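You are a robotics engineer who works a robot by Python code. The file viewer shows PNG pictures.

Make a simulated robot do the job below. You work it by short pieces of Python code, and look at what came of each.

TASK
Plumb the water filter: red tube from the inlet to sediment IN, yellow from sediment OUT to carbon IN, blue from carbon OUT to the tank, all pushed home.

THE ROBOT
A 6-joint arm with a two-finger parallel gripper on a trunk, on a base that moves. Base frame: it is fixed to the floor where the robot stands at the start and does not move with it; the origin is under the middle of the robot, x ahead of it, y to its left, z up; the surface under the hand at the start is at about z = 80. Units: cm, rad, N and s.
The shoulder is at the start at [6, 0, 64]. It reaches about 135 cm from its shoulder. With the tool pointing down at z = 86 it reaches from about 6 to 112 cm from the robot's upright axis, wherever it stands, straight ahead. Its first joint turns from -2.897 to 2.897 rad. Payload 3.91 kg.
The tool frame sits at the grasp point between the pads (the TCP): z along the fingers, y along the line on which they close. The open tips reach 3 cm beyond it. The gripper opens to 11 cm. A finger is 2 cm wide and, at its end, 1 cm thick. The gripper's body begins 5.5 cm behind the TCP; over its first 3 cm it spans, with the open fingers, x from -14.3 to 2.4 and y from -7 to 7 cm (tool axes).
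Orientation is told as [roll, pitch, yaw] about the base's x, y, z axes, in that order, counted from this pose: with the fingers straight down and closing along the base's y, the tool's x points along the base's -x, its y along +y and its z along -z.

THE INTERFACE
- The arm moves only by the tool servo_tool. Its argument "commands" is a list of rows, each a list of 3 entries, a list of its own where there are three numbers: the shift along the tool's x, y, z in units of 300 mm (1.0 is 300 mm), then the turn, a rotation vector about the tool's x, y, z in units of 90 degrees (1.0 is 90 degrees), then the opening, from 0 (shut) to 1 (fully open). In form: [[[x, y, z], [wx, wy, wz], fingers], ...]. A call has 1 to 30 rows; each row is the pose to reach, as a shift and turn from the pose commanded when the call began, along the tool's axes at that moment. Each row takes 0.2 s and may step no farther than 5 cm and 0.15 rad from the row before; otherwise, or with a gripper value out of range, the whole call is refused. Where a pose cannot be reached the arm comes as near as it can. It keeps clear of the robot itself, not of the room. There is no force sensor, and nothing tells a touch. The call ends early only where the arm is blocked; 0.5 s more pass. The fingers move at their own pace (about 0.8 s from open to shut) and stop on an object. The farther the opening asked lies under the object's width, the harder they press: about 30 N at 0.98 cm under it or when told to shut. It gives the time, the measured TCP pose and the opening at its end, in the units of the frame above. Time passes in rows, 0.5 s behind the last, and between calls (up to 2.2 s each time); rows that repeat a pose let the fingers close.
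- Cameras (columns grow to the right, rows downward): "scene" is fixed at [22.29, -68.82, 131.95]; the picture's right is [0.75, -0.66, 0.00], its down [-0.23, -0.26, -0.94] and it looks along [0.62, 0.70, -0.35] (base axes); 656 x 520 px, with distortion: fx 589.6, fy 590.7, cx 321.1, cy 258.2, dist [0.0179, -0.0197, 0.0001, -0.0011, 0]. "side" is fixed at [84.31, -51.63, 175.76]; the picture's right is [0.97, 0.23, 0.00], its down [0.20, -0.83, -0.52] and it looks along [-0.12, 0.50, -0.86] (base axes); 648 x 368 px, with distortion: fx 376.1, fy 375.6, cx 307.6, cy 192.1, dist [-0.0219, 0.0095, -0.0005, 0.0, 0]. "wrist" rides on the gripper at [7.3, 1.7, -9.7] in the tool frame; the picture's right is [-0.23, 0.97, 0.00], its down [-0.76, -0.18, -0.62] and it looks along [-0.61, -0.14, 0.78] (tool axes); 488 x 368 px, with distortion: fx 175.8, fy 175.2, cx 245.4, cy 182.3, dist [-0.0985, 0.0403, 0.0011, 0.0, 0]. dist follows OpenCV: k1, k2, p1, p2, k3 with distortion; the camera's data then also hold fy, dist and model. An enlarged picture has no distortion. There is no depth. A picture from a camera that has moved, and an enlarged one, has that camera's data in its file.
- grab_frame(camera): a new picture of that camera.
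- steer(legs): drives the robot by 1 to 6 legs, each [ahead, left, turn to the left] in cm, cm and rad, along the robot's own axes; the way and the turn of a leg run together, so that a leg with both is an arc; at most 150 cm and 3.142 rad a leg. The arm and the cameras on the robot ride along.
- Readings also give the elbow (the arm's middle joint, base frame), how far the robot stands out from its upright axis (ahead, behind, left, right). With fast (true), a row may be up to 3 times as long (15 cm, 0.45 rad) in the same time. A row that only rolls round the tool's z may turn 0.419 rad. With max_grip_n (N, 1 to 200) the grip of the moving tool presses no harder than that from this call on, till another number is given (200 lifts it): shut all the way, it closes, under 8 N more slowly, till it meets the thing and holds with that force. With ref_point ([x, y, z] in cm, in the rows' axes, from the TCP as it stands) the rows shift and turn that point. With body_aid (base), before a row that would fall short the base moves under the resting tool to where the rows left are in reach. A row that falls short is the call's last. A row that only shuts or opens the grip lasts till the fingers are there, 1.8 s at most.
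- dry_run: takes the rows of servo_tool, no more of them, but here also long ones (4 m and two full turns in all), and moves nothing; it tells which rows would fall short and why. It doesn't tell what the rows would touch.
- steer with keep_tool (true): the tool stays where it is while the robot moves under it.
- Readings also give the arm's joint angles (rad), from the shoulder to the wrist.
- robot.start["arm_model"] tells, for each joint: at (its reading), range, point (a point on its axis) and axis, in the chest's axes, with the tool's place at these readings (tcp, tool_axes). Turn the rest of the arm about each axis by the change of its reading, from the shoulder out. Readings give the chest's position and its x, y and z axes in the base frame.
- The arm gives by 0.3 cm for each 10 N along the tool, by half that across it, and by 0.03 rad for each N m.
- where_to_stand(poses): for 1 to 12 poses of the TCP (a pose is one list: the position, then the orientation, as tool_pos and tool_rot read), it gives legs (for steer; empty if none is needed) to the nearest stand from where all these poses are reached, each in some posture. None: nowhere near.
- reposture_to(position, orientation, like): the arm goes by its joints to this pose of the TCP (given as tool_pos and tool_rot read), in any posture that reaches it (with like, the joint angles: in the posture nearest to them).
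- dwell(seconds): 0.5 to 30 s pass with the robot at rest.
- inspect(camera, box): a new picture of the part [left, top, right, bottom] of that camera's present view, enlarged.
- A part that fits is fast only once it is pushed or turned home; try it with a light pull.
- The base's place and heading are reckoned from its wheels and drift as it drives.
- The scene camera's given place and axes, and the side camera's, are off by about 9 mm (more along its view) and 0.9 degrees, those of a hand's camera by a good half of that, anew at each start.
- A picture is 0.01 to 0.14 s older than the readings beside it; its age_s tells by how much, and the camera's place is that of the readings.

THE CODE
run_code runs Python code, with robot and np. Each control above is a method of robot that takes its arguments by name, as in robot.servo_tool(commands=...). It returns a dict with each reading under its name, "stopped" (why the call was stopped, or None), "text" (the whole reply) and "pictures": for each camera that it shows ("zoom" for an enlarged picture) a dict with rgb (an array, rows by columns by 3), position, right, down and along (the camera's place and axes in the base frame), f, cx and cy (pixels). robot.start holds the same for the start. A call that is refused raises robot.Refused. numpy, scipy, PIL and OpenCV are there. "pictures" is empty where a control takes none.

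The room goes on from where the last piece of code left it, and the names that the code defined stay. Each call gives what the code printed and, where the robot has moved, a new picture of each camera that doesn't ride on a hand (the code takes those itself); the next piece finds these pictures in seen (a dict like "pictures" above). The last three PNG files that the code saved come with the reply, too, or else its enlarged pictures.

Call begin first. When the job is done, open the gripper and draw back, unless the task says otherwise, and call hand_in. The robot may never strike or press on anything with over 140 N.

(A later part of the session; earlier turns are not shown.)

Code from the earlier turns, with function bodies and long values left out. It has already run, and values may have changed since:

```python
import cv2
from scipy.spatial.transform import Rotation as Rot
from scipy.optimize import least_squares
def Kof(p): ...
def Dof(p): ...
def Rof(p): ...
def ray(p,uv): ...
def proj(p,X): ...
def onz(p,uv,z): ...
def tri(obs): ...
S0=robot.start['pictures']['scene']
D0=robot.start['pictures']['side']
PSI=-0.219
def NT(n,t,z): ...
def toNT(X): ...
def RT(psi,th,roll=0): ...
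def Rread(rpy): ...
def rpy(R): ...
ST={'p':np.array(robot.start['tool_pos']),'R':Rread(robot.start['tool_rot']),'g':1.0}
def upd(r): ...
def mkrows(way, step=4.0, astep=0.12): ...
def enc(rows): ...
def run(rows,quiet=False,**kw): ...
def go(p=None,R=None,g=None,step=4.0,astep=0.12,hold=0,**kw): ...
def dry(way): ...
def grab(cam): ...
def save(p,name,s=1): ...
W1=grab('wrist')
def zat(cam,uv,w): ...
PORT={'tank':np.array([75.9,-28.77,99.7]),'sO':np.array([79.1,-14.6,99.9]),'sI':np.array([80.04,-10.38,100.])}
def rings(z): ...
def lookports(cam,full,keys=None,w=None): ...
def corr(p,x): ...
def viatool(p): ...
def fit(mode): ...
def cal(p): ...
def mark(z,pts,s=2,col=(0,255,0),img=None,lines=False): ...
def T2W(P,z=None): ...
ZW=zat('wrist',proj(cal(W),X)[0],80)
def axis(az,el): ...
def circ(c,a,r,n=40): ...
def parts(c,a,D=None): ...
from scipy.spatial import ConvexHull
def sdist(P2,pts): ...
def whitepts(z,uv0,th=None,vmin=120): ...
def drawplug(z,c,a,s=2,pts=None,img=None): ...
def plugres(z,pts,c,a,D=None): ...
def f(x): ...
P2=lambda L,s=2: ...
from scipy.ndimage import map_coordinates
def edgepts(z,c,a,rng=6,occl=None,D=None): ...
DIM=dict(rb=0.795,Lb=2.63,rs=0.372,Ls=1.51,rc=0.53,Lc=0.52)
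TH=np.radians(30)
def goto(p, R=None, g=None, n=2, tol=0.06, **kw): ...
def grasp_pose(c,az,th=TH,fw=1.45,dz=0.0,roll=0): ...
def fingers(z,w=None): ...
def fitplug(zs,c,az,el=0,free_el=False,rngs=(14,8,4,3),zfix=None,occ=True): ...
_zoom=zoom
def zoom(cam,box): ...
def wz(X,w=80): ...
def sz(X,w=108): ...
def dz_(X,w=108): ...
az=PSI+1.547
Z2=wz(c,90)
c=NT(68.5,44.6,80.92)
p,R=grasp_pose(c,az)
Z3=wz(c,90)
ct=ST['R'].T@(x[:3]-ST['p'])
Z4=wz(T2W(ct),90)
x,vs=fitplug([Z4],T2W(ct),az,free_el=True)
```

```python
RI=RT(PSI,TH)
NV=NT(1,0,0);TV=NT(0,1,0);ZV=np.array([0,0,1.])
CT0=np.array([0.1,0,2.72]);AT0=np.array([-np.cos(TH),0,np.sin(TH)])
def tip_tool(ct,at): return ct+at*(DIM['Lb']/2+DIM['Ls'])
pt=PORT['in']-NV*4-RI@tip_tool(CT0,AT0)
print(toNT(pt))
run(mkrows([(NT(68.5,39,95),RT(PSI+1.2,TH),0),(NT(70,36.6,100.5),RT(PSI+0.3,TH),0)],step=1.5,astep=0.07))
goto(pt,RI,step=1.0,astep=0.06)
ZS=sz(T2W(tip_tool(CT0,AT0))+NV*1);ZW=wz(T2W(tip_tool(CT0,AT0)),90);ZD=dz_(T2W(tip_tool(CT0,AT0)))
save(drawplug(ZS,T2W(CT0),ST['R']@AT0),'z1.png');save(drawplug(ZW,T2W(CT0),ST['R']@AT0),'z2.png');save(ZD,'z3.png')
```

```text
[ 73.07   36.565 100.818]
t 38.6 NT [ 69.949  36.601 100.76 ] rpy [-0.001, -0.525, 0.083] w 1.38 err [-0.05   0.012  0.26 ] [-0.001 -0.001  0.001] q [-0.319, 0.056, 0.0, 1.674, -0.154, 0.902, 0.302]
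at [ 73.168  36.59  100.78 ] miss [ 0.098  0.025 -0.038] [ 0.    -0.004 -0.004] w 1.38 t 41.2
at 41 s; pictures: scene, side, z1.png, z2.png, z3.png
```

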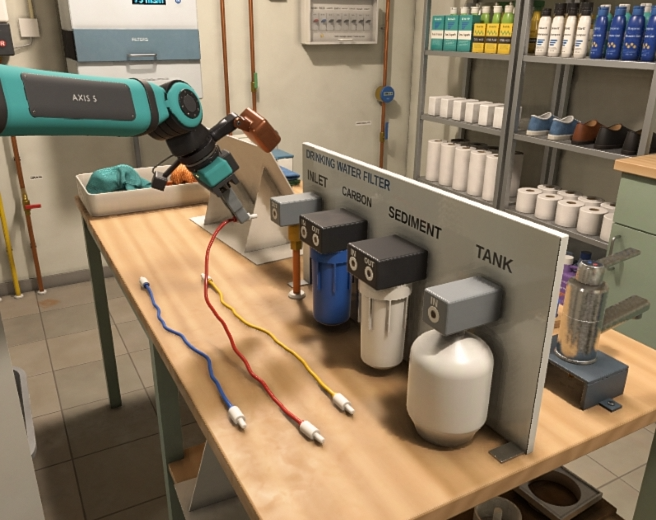

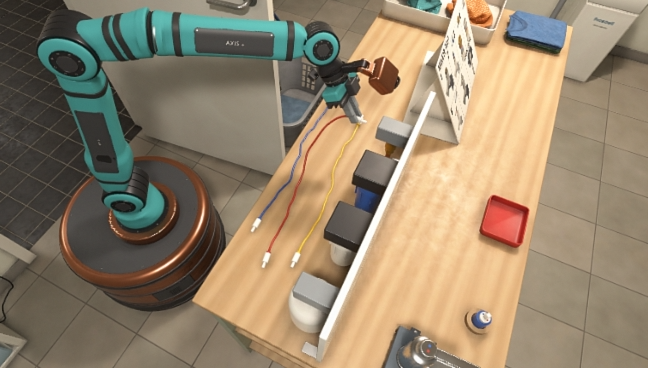

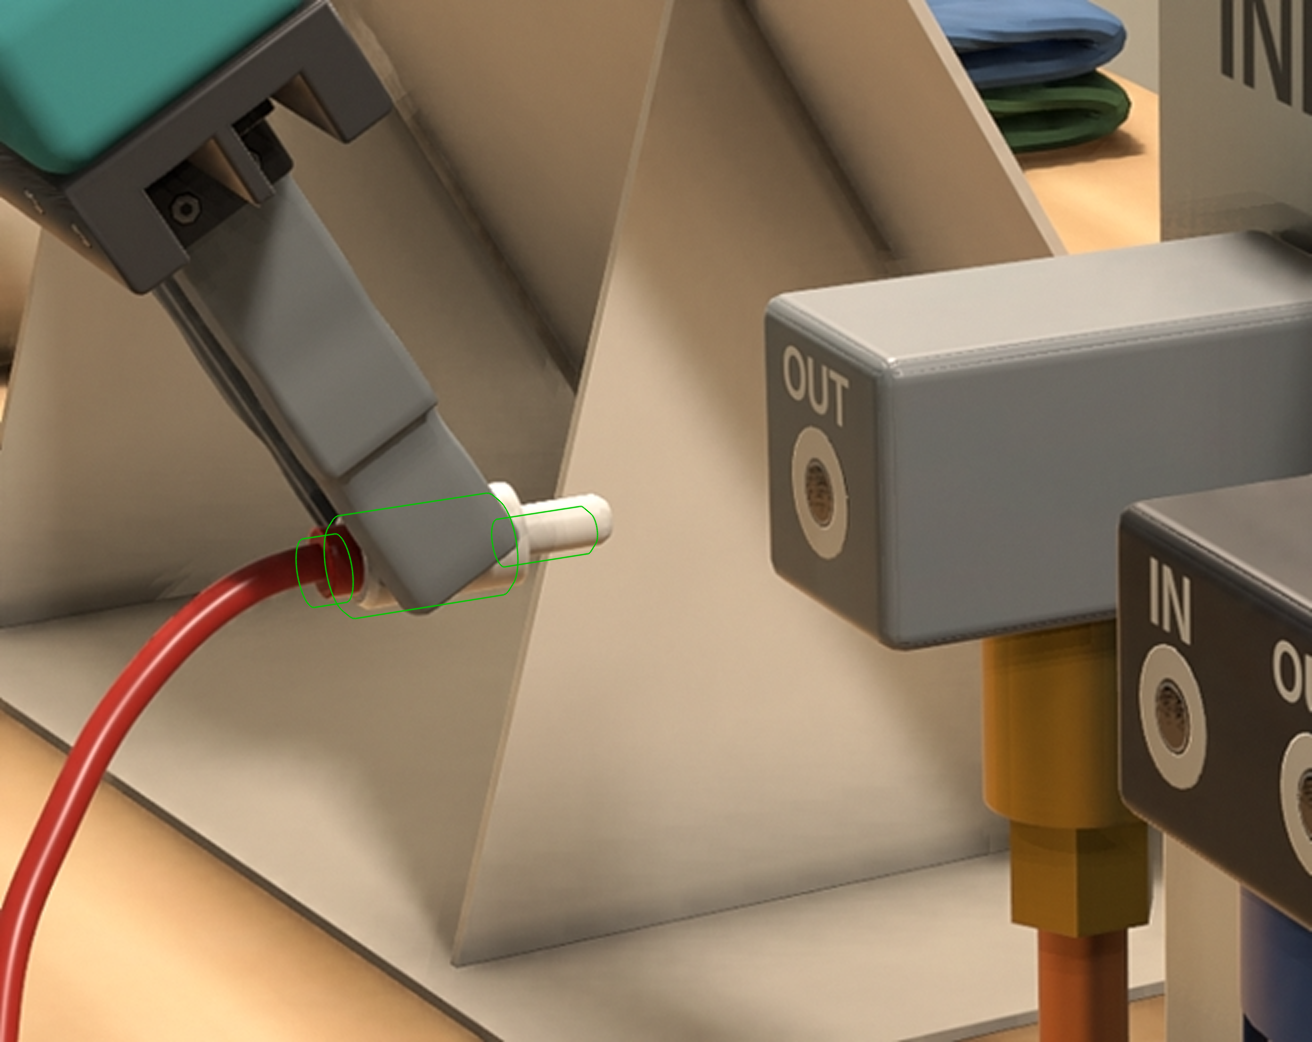

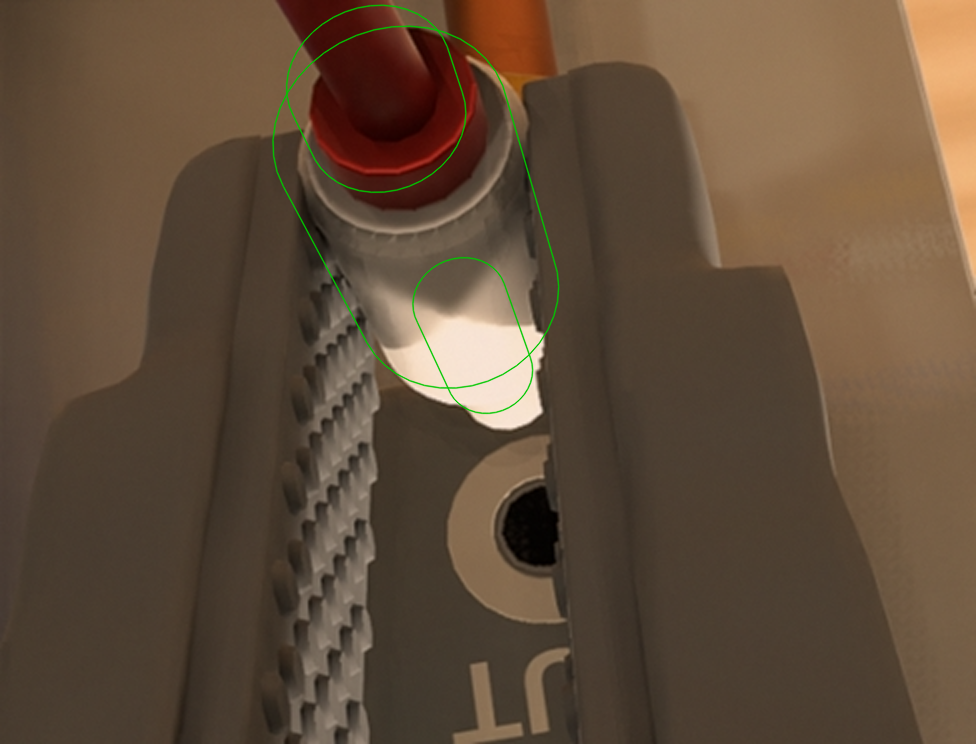

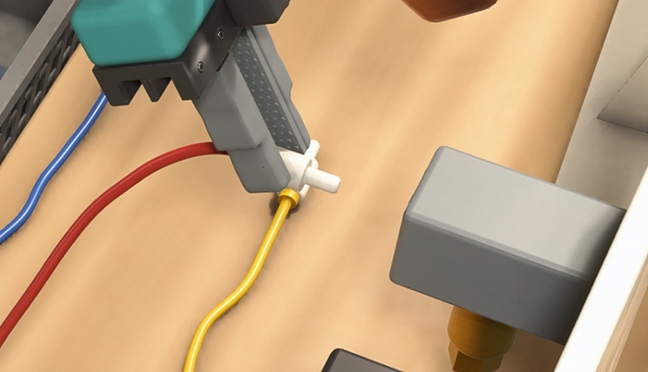

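```python
RR=1.04
def labim(z):
    if '_lab' not in z: z['_lab']=cv2.GaussianBlur(cv2.cvtColor(z['rgb'],cv2.COLOR_RGB2LAB).astype(np.float32),(0,0),0.7)*np.array([0.6,1.5,1.5],np.float32)
    return z['_lab']
def hullsamp(P,d=2.5):
    h=P[ConvexHull(P).vertices];h=np.vstack([h,h[:1]]);L=np.r_[0,np.cumsum(np.linalg.norm(np.diff(h,axis=0),axis=1))]
    ss=np.arange(0,L[-1],d);q=np.c_[np.interp(ss,L,h[:,0]),np.interp(ss,L,h[:,1])]
    tg=np.roll(q,-1,0)-np.roll(q,1,0);nr=np.c_[tg[:,1],-tg[:,0]];return q,nr/np.linalg.norm(nr,axis=1)[:,None]
def search(z,q,nr,rng,mode=None,gmin=3):
    lab=labim(z);H,W_=lab.shape[:2];ts=np.arange(-rng,rng+.01,0.25);out=[]
    for u,n_ in zip(q,nr):
        if not(rng<u[0]<W_-rng and rng<u[1]<H-rng): continue
        xy=u+np.outer(ts,n_);v=np.stack([map_coordinates(lab[...,k],[xy[:,1],xy[:,0]],order=1) for k in range(3)],1)
        d=v[4:]-v[:-4]
        g=np.linalg.norm(d,axis=1) if mode is None else (-d[:,0] if mode=='bright' else np.linalg.norm(d[:,1:],axis=1))
        g=g*np.exp(-0.5*(ts[2:-2]/rng)**2);j=np.argmax(g)
        if g[j]>gmin: out.append(xy[j+2])
    return np.array(out).reshape(-1,2)
def pxs(z,X): cz=cal(z);return z['f']/((X-cz['position'])@cz['along'])
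def fitring(z,X,occl=(),rngs=(0.25,0.12,0.06,0.04),marg=0.12):
    cz=cal(z);k=pxs(z,X);d=np.zeros(2)
    B=np.array([cz['right'],cz['down']]);vd=X-cz['position'];vd/=np.linalg.norm(vd);B=B-np.outer(B@vd,vd)
    for rg in rngs:
        q,nr=hullsamp(proj(cz,circ(X+d@B,NV,RR)));ok=np.ones(len(q),bool)
        for O in occl: ok&=sdist(proj(cz,O),q)>marg*k
        pts=search(z,q[ok],nr[ok],max(2,rg*k),'bright')
        d=least_squares(lambda y:sdist(proj(cz,circ(X+y@B,NV,RR)),pts)/k,d,loss='cauchy',f_scale=0.02).x
    return d@B,pts
def plugedges(z,c,a,rg):
    cz=cal(z);k=pxs(z,c);P=[proj(cz,p) for p in parts(c,a)];F=[proj(cz,O) for O in fingers(z)];out=[]
    if z['cam']!='wrist':
        near=0 if (cz['position']-z['tp'])@z['tR'][:,1]<0 else 2;F=F[near:near+2]
    for i in range(3):
        q,nr=hullsamp(P[i],2.0 if i else 3.0);ok=np.ones(len(q),bool)
        for j in {0:(1,2),1:(0,),2:()}[i]: ok&=sdist(P[j],q)>1.5
        if i==2:
            ok&=sdist(P[0],q)<-2 if z['cam']=='wrist' else False
        for O in F: ok&=sdist(O,q)>(0.03 if z['cam']=='wrist' else 0.1)*k
        out.append(search(z,q[ok],nr[ok],max(2,rg*k),'col' if i==2 else None))
    return out
def inhand(ZW,ZS,key,ct,at,rngs=(0.25,0.15,0.08,0.05,0.04),show=True,shifts=None):
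    X=PORT[key];c=T2W(ct,ZW);a=ZW['tR']@at;zs=[z for z in (ZW,ZS) if z is not None];sh=[];rp=[]
    for i,z in enumerate(zs):
        if shifts is not None and shifts[i] is not None: sh.append(shifts[i]);rp.append(np.zeros((0,2)));continue
        d,pts=fitring(z,X,fingers(z)+list(parts(c,a)));sh.append(d);rp.append(pts)
    x=np.r_[c-sh[0],np.arctan2(a[1],a[0]),np.arcsin(a[2])];x0=x.copy();yv=ZW['tR'][:,1]
    for rg in rngs:
        E=[plugedges(z,x[:3]+d,axis(*x[3:]),rg) for z,d in zip(zs,sh)]
        def f(y):
            r=[];a=axis(*y[3:])
            for z,d,e in zip(zs,sh,E):
                cz=cal(z);k=pxs(z,y[:3])
                for P,pts in zip(parts(y[:3]+d,a),e):
                    if len(pts): r.append(sdist(proj(cz,P),pts)/k)
            return np.concatenate(r+[np.full(20,a@yv*1.0)])
        x=least_squares(f,x,loss='cauchy',f_scale=0.02 if rg<0.1 else 0.05).x
    a=axis(*x[3:]);tip=x[:3]+a*(DIM['Lb']/2+DIM['Ls'])
    ct2=ZW['tR'].T@(x[:3]+sh[0]-ZW['tp']);at2=ZW['tR'].T@a
    print('shifts',[toNT(d) for d in sh],'\ntip-port',toNT(tip-X),'az',round(x[3]-PSI,3),'el',round(x[4],3),'ct',ct2,'at',at2)
    if show:
        ims=[]
        for z,d,e,pts in zip(zs,sh,E,rp):
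            s=2 if z['cam']=='wrist' else 3
            im=drawplug(z,x[:3]+d,a,s=s,pts=np.vstack(e+[pts]));mark(z,circ(X+d,NV,RR),s=s,img=im,lines=True,col=(0,200,255))
            u=proj(cal(z),(x[:3]+X)/2+d)[0]*s;l=int(np.clip(u[0]-320,0,im.shape[1]-640));t=int(np.clip(u[1]-350,0,im.shape[0]-700))
            ims.append(im[t:t+700,l:l+640])
        save(np.hstack(ims),'fit.png')
    return tip-X,a,ct2,at2,sh
e,a,ct,at,sh=inhand(ZW,ZS,'in',CT0+AT0*0.2+np.array([0,0,-0.05]),AT0)
```

```text
shifts [array([-0.027, -0.093, -0.052]), array([-0.001, -0.003, -0.009])] 
tip-port [-3.595  0.198  0.097] az -0.003 el 0.017 ct [-0.149  0.095  2.831] at [-0.873  0.001  0.488]
at 41 s; pictures: fit.png
```

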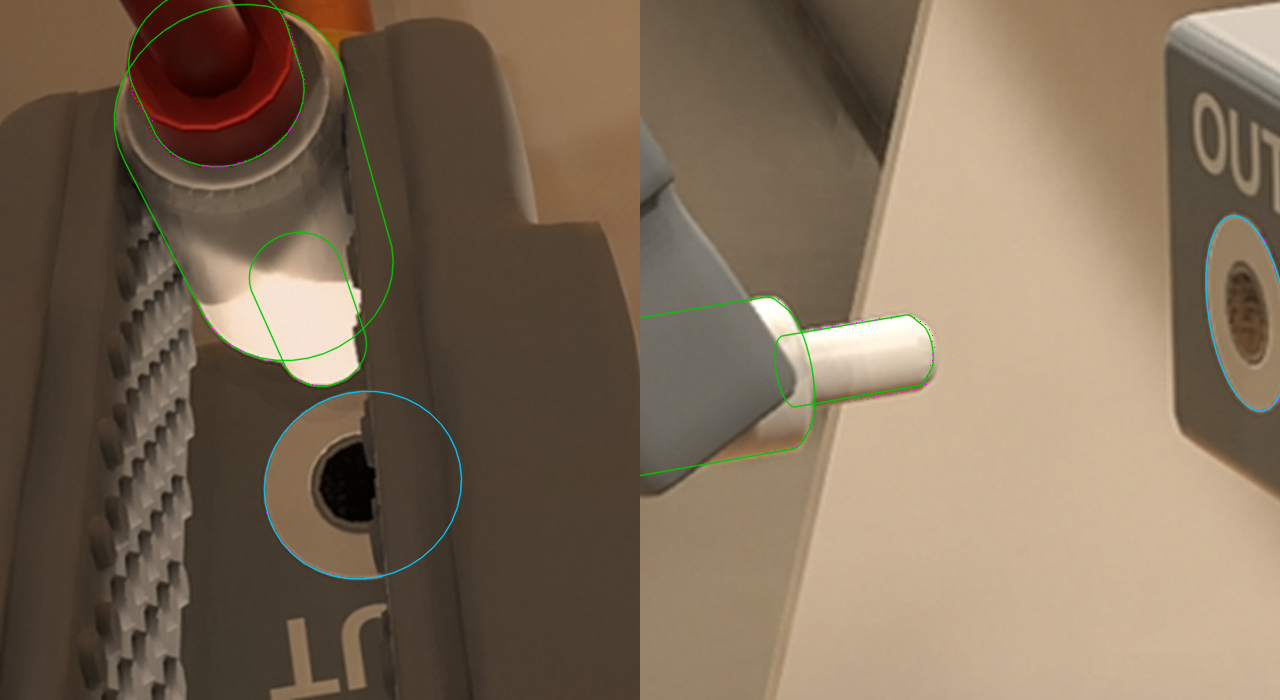

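```python
def align(key,e,a,gap,rot=True,step=0.6):
    tip=PORT[key]+e;tgt=PORT[key]-NV*gap
    dR=Rot.from_rotvec(np.cross(a,NV)).as_matrix() if rot else np.eye(3)
    newp=tgt+dR@(ST['p']-tip)
    go(ST['cp']+(newp-ST['p']),dR@ST['cR'],step=step,hold=1)
def meas(key,ct,at,**kw):
    global ZW,ZS
    tp=T2W(tip_tool(ct,at));ZW=wz(tp,90);ZS=sz(tp)
    return inhand(ZW,ZS,key,ct,at,**kw)
align('in',e,a,0.7)
e,a,ct,at,sh=meas('in',ct,at)
```

```text
t 42.6 NT [ 76.179  36.502 100.87 ] rpy [0.011, -0.51, -0.22] w 1.38 err [-0.067  0.093  0.414] [ 0.003 -0.006  0.004] q [-0.307, 0.166, 0.0, 1.538, -0.286, 0.998, 0.628]
shifts [array([0.032, 0.064, 0.056]), array([ 0.015, -0.01 , -0.011])] 
tip-port [-0.731  0.021  0.032] az 0.006 el -0.001 ct [-0.123  0.102  2.783] at [-0.872  0.002  0.489]
at 43 s; pictures: scene, side, fit.png
```

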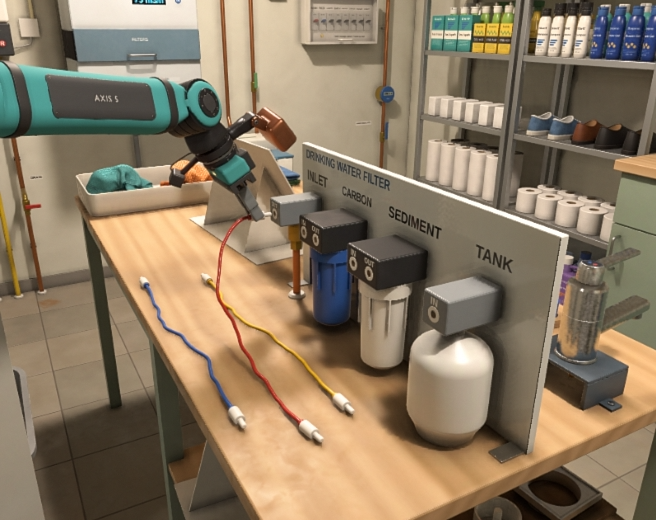

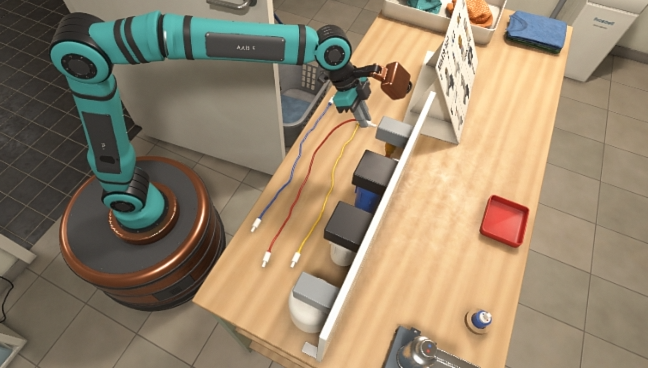

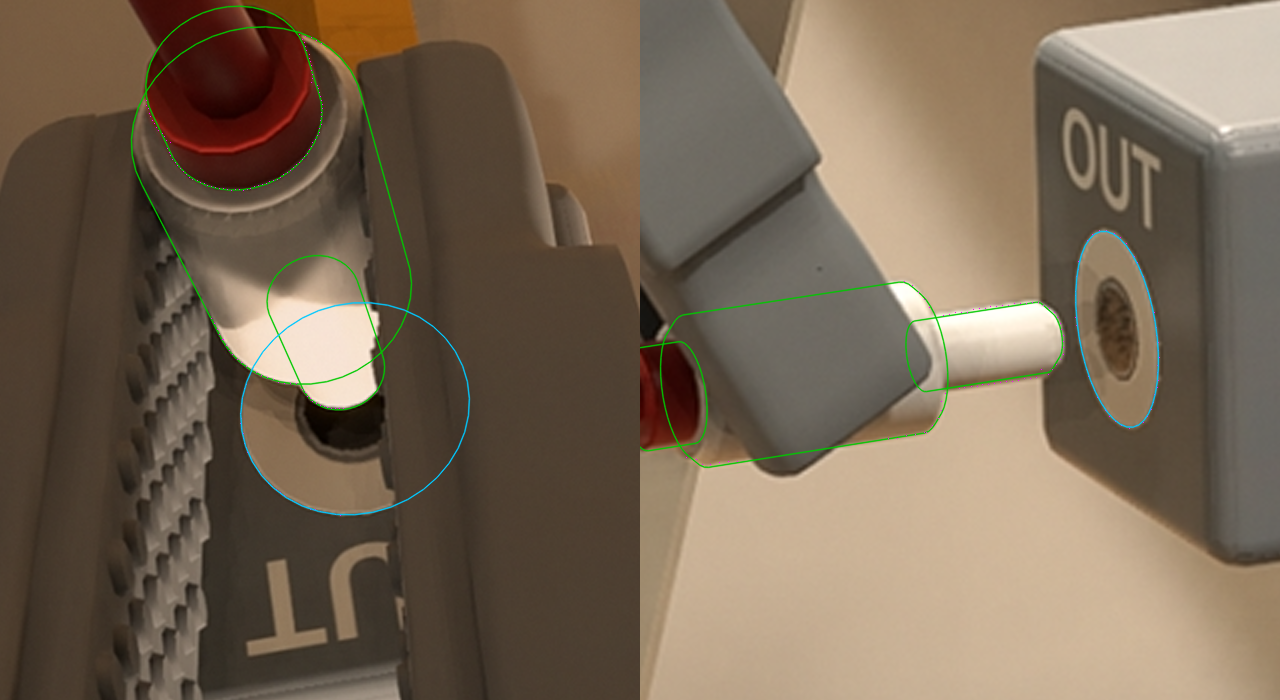

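```python
align('in',e,a,-0.6,rot=False,step=0.25)
def peek(key,name='pk.png'):
    X=PORT[key];a_=sz(X-NV*1.5,64);b_=dz_(X-NV*1.5,64);c_=wz(X-NV*1.5,90)
    A=cv2.resize(a_['rgb'],(656,520));B=cv2.resize(b_['rgb'],(int(648*520/372),520))[:,150:750];C=cv2.resize(c_['rgb'],(682,520))[:,100:560]
    save(np.hstack([A,B,C]),name)
peek('in')
e,a,ct,at,sh=meas('in',ct,at)
```

```text
t 44.3 NT [ 77.214  36.456 100.77 ] rpy [0.007, -0.507, -0.221] w 1.38 err [-0.363  0.132  0.346] [ 0.    -0.002  0.001] q [-0.298, 0.187, 0.0, 1.51, -0.281, 1.009, 0.616]
shifts [array([-0.055, -0.001, -0.11 ]), array([ 0.007, -0.003,  0.001])] 
tip-port [ 0.504 -0.002  0.035] az 0.002 el 0.002 ct [-0.196  0.084  2.899] at [-0.875  0.     0.484]
at 44 s; pictures: scene, side, pk.png, fit.png
```

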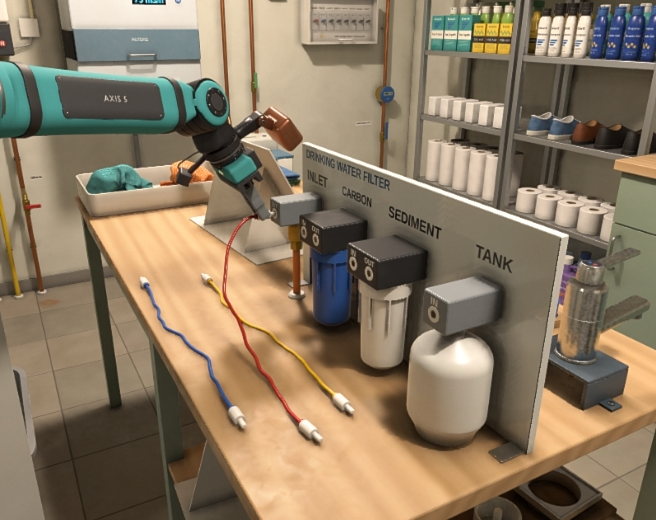

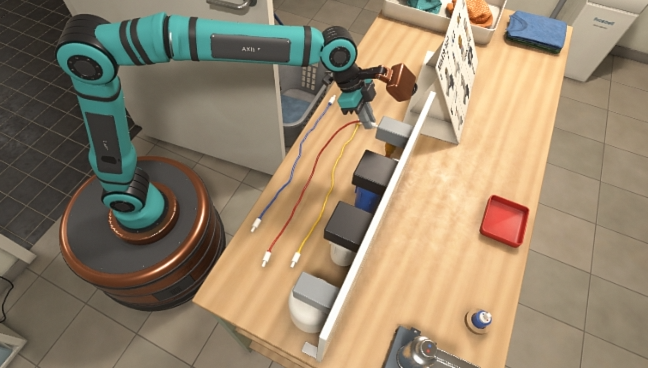

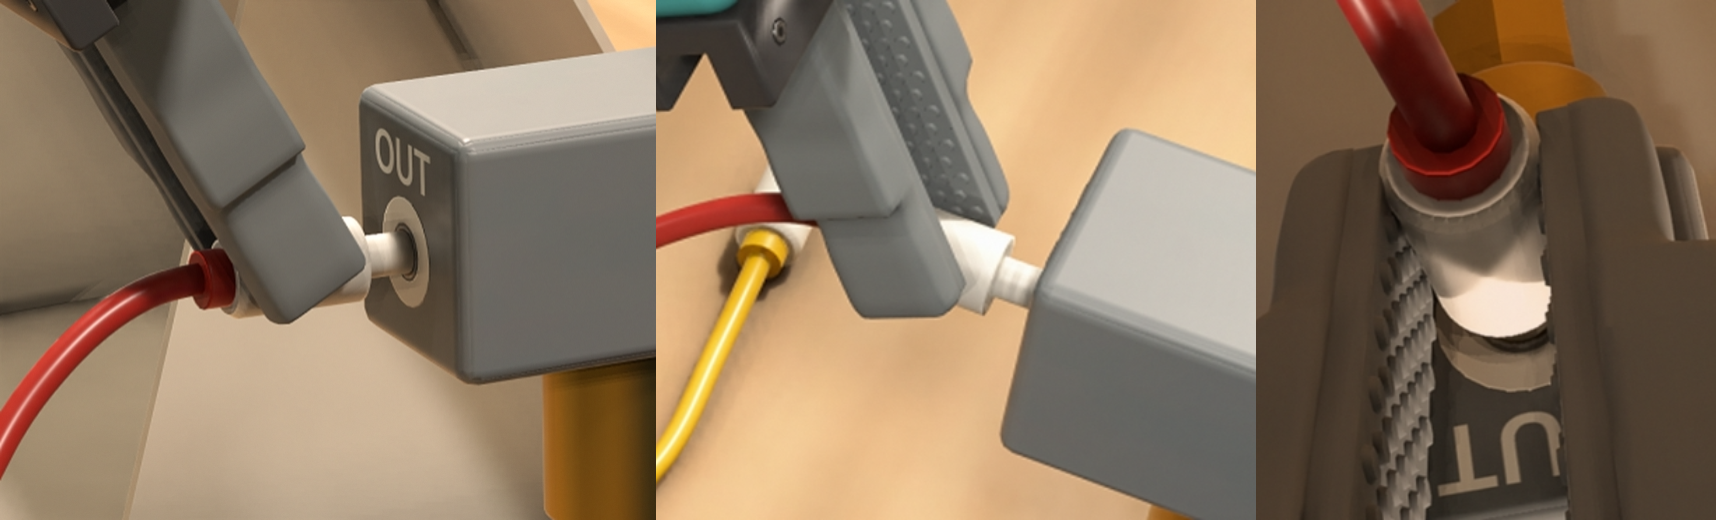

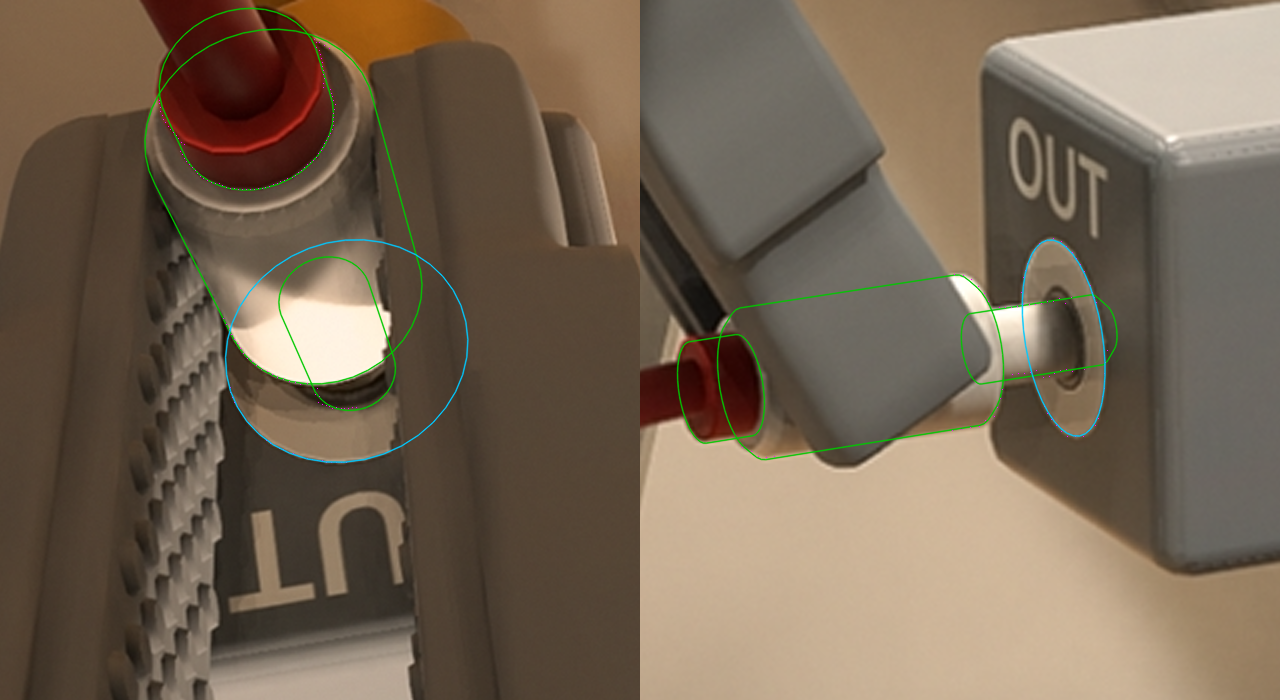

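```python
go(ST['cp']+NV*1.0,step=0.2,hold=1)
peek('in')
def depth(key,ct,at,**kw):
    return meas(key,ct,at,rngs=(0.2,0.1,0.05,0.04),shifts=[np.zeros(3),np.zeros(3)],**kw)
e,a,ct2,at2,sh=depth('in',ct,at)
```

```text
t 45.7 NT [ 78.013  36.593 100.87 ] rpy [0.006, -0.494, -0.223] w 1.38 err [-0.529  0.309  0.446] [ 0.002  0.011 -0.002] q [-0.293, 0.202, 0.0, 1.489, -0.271, 1.023, 0.606]
shifts [array([0., 0., 0.]), array([0., 0., 0.])] 
tip-port [ 1.213  0.105 -0.031] az -0.005 el -0.011 ct [-0.193  0.08   2.897] at [-0.875 -0.004  0.483]
at 46 s; pictures: scene, side, pk.png, fit.png
```

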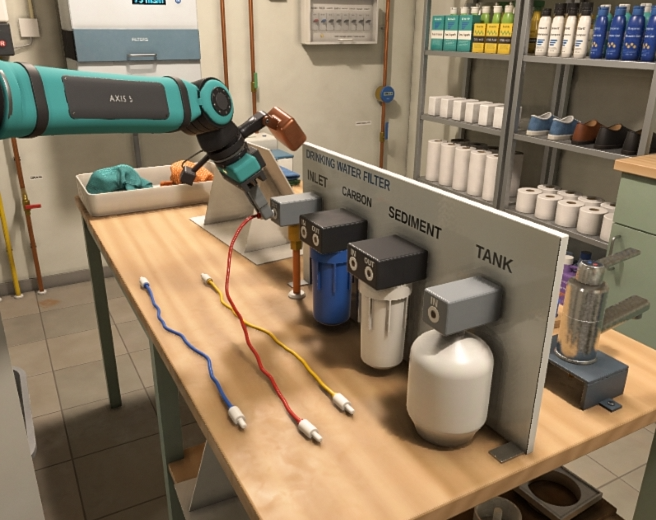

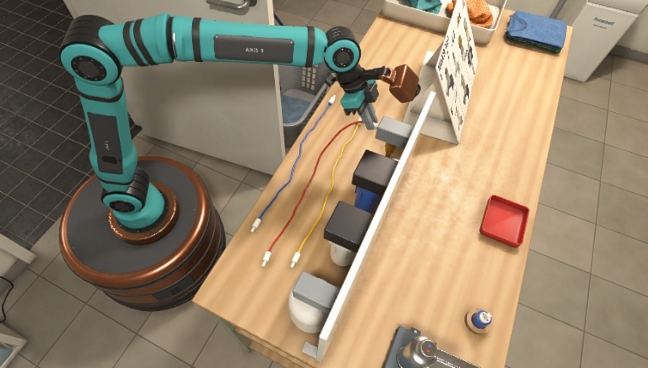

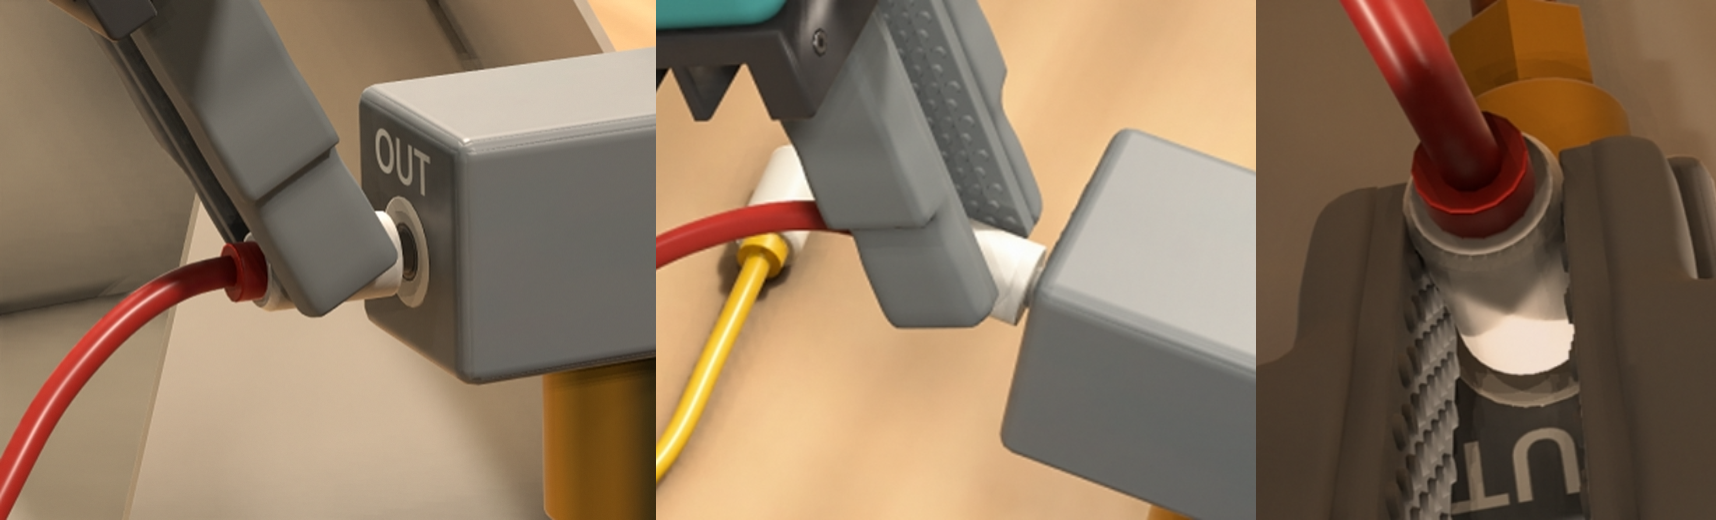

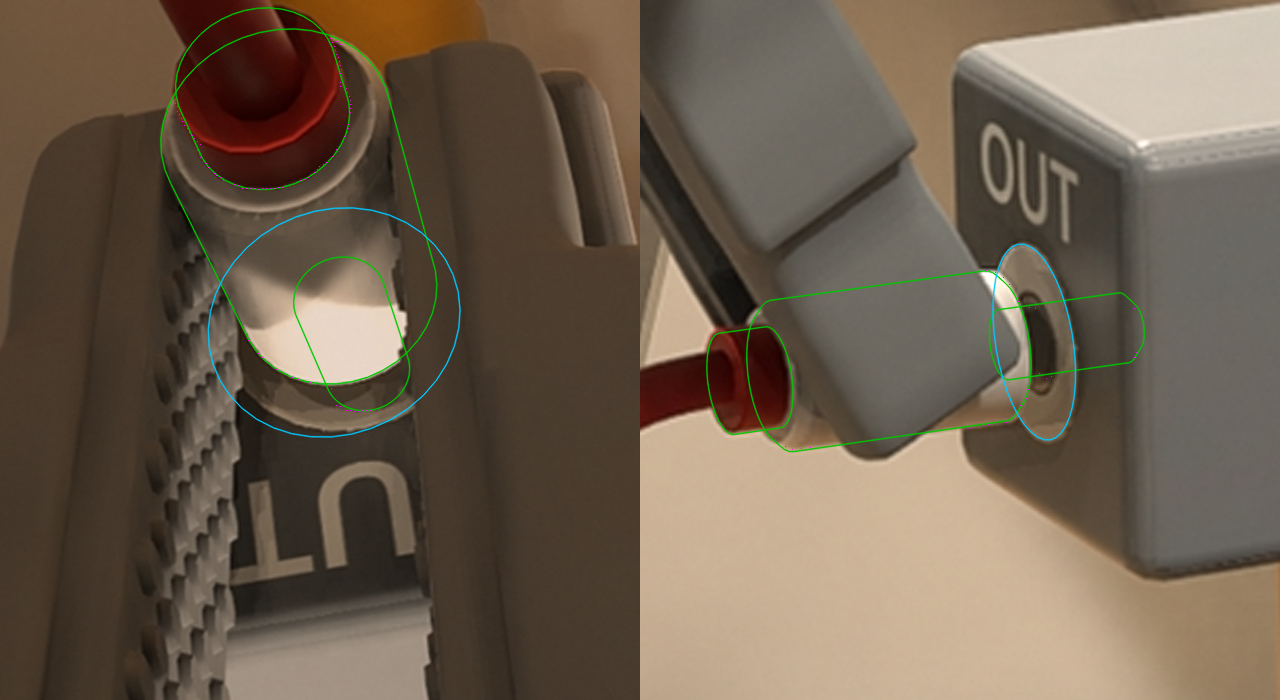

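```python
def gap(key,g0=0.2,name='gap.png',fing=True):
    X=PORT[key];z=sz(X-NV*1.5);cz=cal(z);k=pxs(z,X);g=g0
    cen=lambda g:X-NV*(DIM['Lb']/2+g)
    F=[proj(cz,O) for O in fingers(z)[:2]] if fing else []
    for rg in (0.25,0.12,0.06):
        P=[proj(cz,p) for p in parts(cen(g),NV)];E=[]
        for i in (0,2):
            q,nr=hullsamp(P[i],1.5);ok=np.ones(len(q),bool)
            if i==0: ok&=sdist(P[2],q)>2
            for O in F: ok&=sdist(O,q)>0.1*k
            E.append(search(z,q[ok],nr[ok],rg*k,'col' if i==2 else None))
        f=lambda y:np.concatenate([sdist(proj(cz,parts(cen(y[0])+ZV*y[1],NV)[i]),e)/k for i,e in zip((0,2),E) if len(e)])
        y=least_squares(f,[g,0],loss='cauchy',f_scale=0.02).x;g=y[0]
    im=drawplug(z,cen(g)+ZV*y[1],NV,s=3,pts=np.vstack(E));u=(proj(cz,X-NV*1.3)[0]*3).astype(int);raw=cv2.resize(z['rgb'],None,fx=3,fy=3,interpolation=cv2.INTER_CUBIC)
    sl=np.s_[max(0,u[1]-220):u[1]+220,max(0,u[0]-300):u[0]+300]
    d=dz_(X-NV*1.3,54);B=cv2.resize(d['rgb'],(766,440))[:,100:650]
    save(np.hstack([raw[sl],im[sl],B[:raw[sl].shape[0]]]),name);print('gap',key,round(g,3),'dz',round(y[1],3));return g
def pitchtip(ang,key):
    dR=Rot.from_rotvec(TV*ang).as_matrix();piv=PORT[key]-NV*1.5;return piv+dR@(ST['cp']-piv),dR@ST['cR']
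gap('in',0.3,'g0.png')
p,R=pitchtip(-0.012,'in')
go(p+NV*0.5,R,step=0.15,hold=1)
gap('in',0.1,'g1.png')
```

```text
gap in 0.351 dz 0.043
t 46.7 NT [ 78.509  36.529 101.02 ] rpy [0.004, -0.5, -0.223] w 1.38 err [-0.523  0.243  0.609] [ 0.002  0.017 -0.003] q [-0.291, 0.208, 0.0, 1.484, -0.278, 1.019, 0.607]
gap in -0.057 dz 0.041
at 47 s; pictures: scene, side, g0.png, g1.png
```

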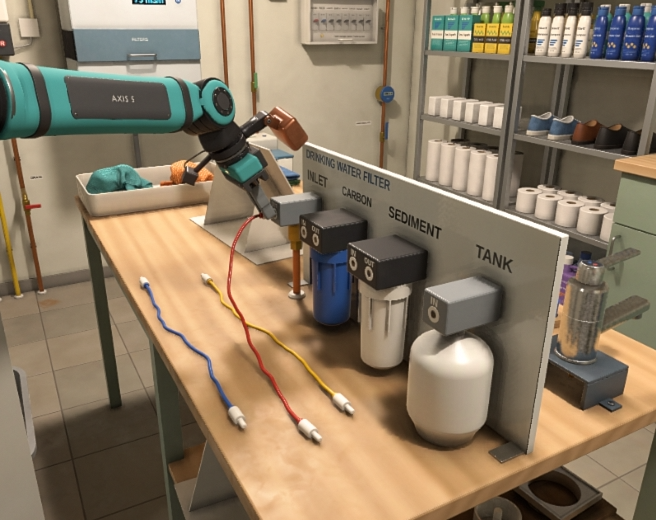

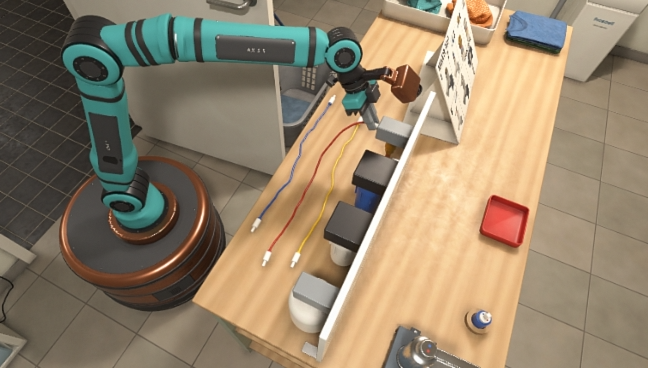

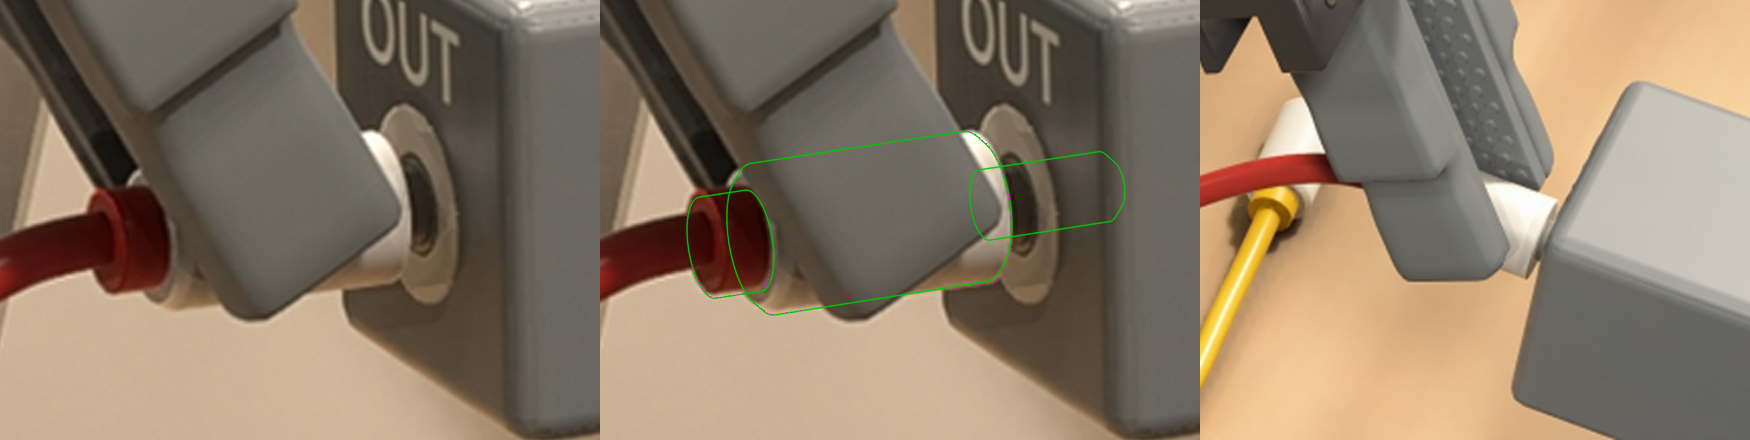

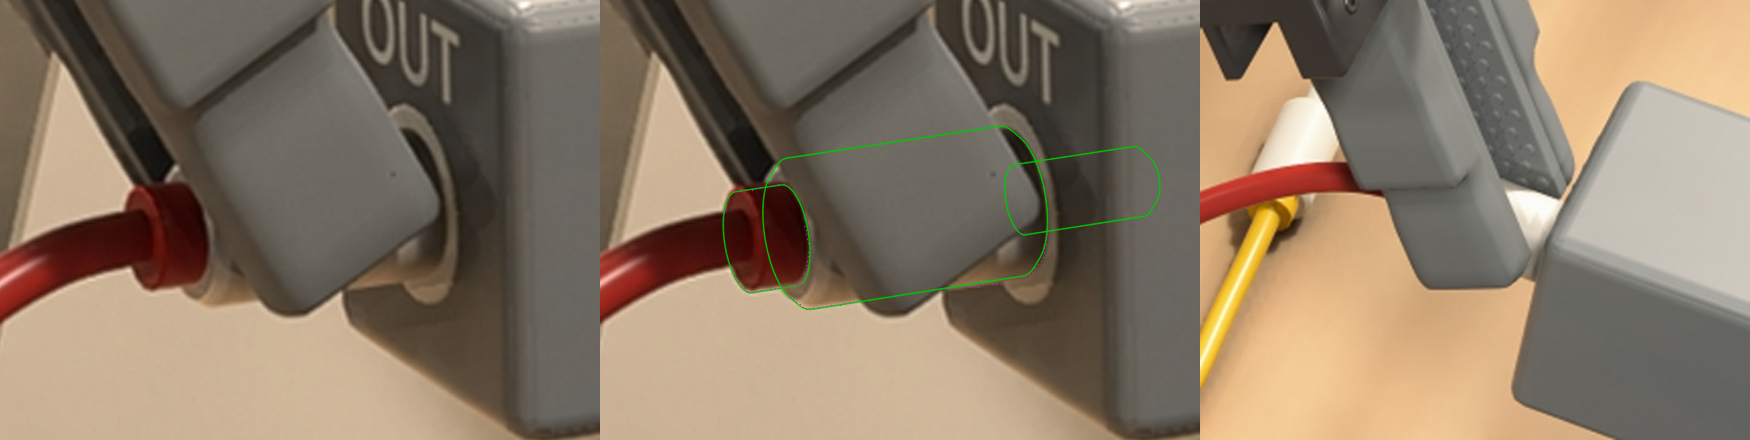

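```python
go(ST['cp']+NV*0.3,step=0.15,hold=1)
gap('in',0.0,'g0.png')
p,R=pitchtip(0.012,'in')
go(p-NV*0.75,R,step=0.2,hold=1)
gap('in',0.0,'g1.png')
go(ST['cp']-NV*0.35,step=0.15,hold=1)
gap('in',0.0,'g2.png')
```

```text
t 47.6 NT [ 78.529  36.533 101.03 ] rpy [0.005, -0.492, -0.224] w 1.38 err [-0.796  0.308  0.619] [ 0.004  0.025 -0.003] q [-0.29, 0.211, 0.0, 1.477, -0.269, 1.028, 0.602]
gap in -0.061 dz 0.043
t 48.8 NT [ 78.538  36.535 100.98 ] rpy [0.006, -0.504, -0.222] w 1.38 err [-0.078  0.15   0.566] [-0.     0.001 -0.001] q [-0.293, 0.204, 0.0, 1.487, -0.279, 1.014, 0.611]
gap in -0.056 dz 0.019
t 49.7 NT [ 78.389  36.564 100.78 ] rpy [0.008, -0.518, -0.221] w 1.38 err [0.124 0.134 0.366] [-0.001 -0.013  0.001] q [-0.293, 0.197, 0.0, 1.499, -0.288, 0.995, 0.616]
gap in -0.066 dz -0.016
at 50 s; pictures: scene, side, g0.png, g1.png, g2.png
```

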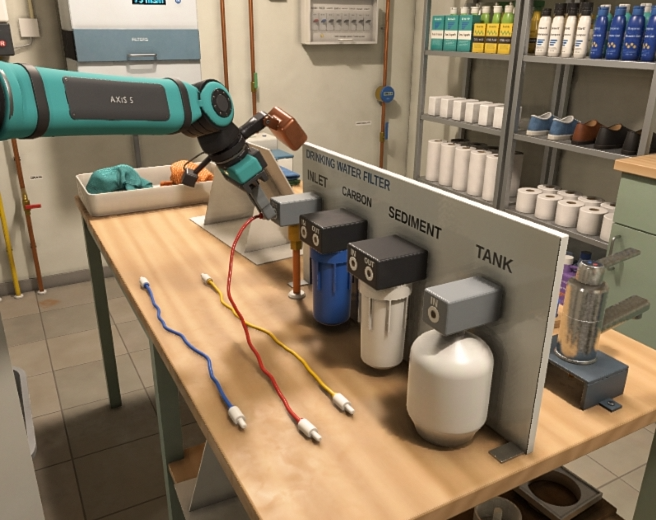

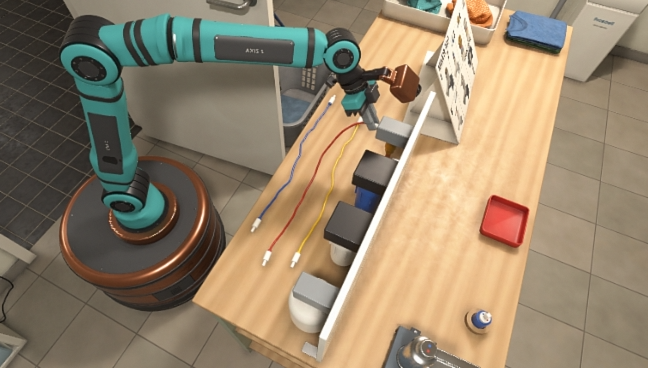

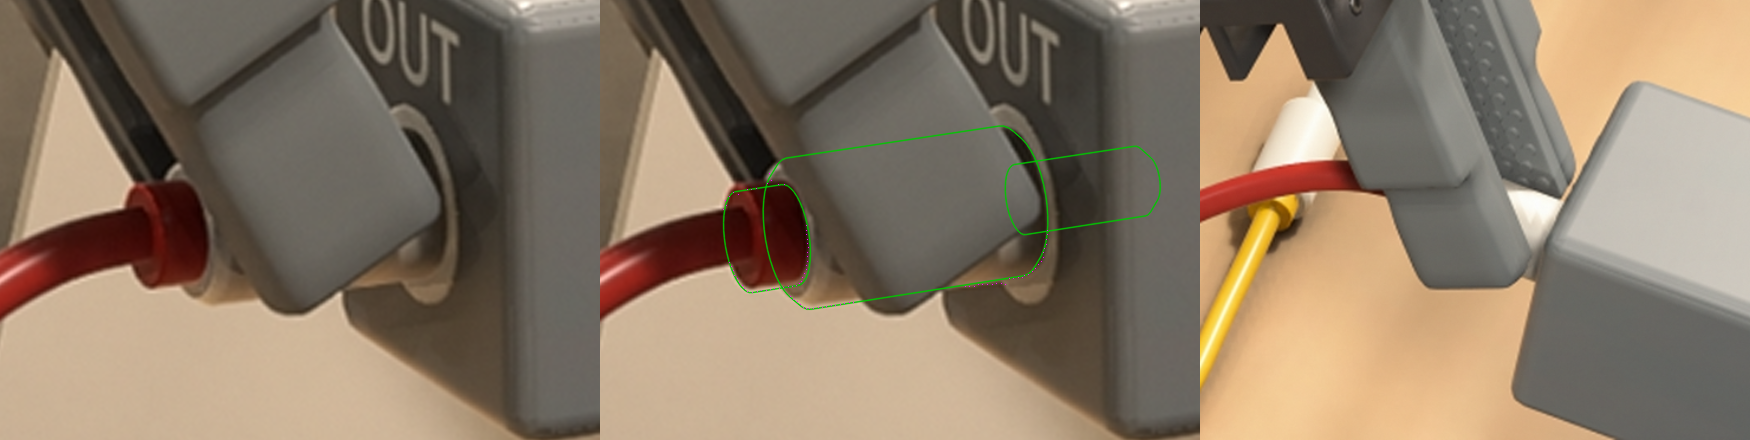

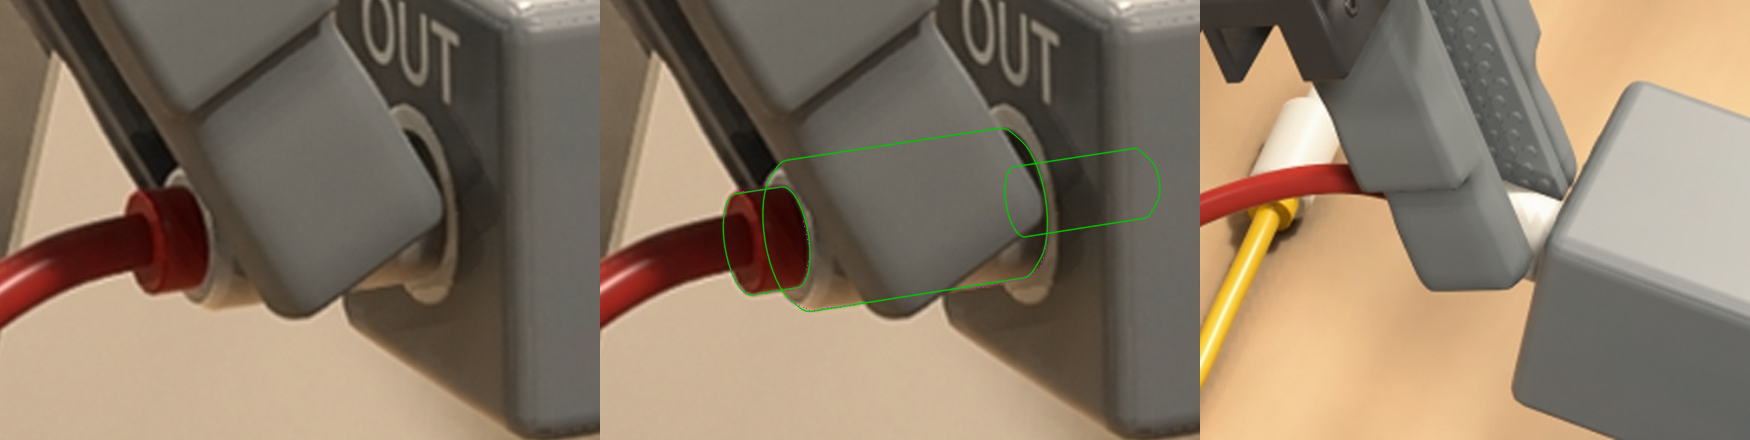

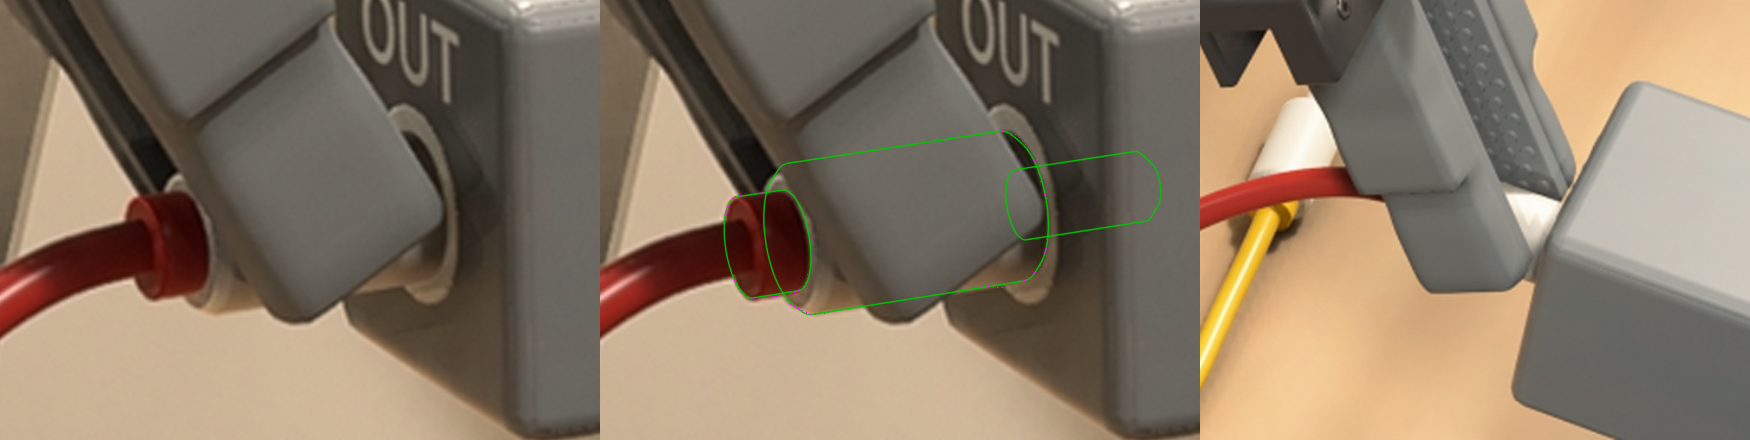

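```python
def release(back=0.3):
    go(ST['cp']+NV*back,hold=0,quiet=True)
    go(g=0.26,hold=2,quiet=True)
    go(ST['cp']-ST['cR'][:,2]*6,step=1.0)
release()
gap('in',0.0,'g0.png',fing=False)
go(NT(68,30,112))
save(sz(NT(68,-2,81),200),'z1.png',1.5)
```

```text
t 53.1 NT [ 75.507  36.486 105.95 ] rpy [0.012, -0.505, -0.225] w 2.87 err [-0.158  0.149  0.285] [ 0.005 -0.001 -0.001] q [-0.311, 0.159, 0.0, 1.452, -0.271, 1.093, 0.604]
gap in -0.063 dz -0.001
t 54.4 NT [ 67.856  30.08  112.27 ] rpy [0.012, -0.505, -0.225] w 2.87 err [-0.123  0.11   0.27 ] [ 0.005 -0.001 -0.001] q [-0.283, -0.002, 0.0, 1.525, -0.246, 1.169, 0.548]
at 54 s; pictures: scene, side, g0.png, z1.png
```

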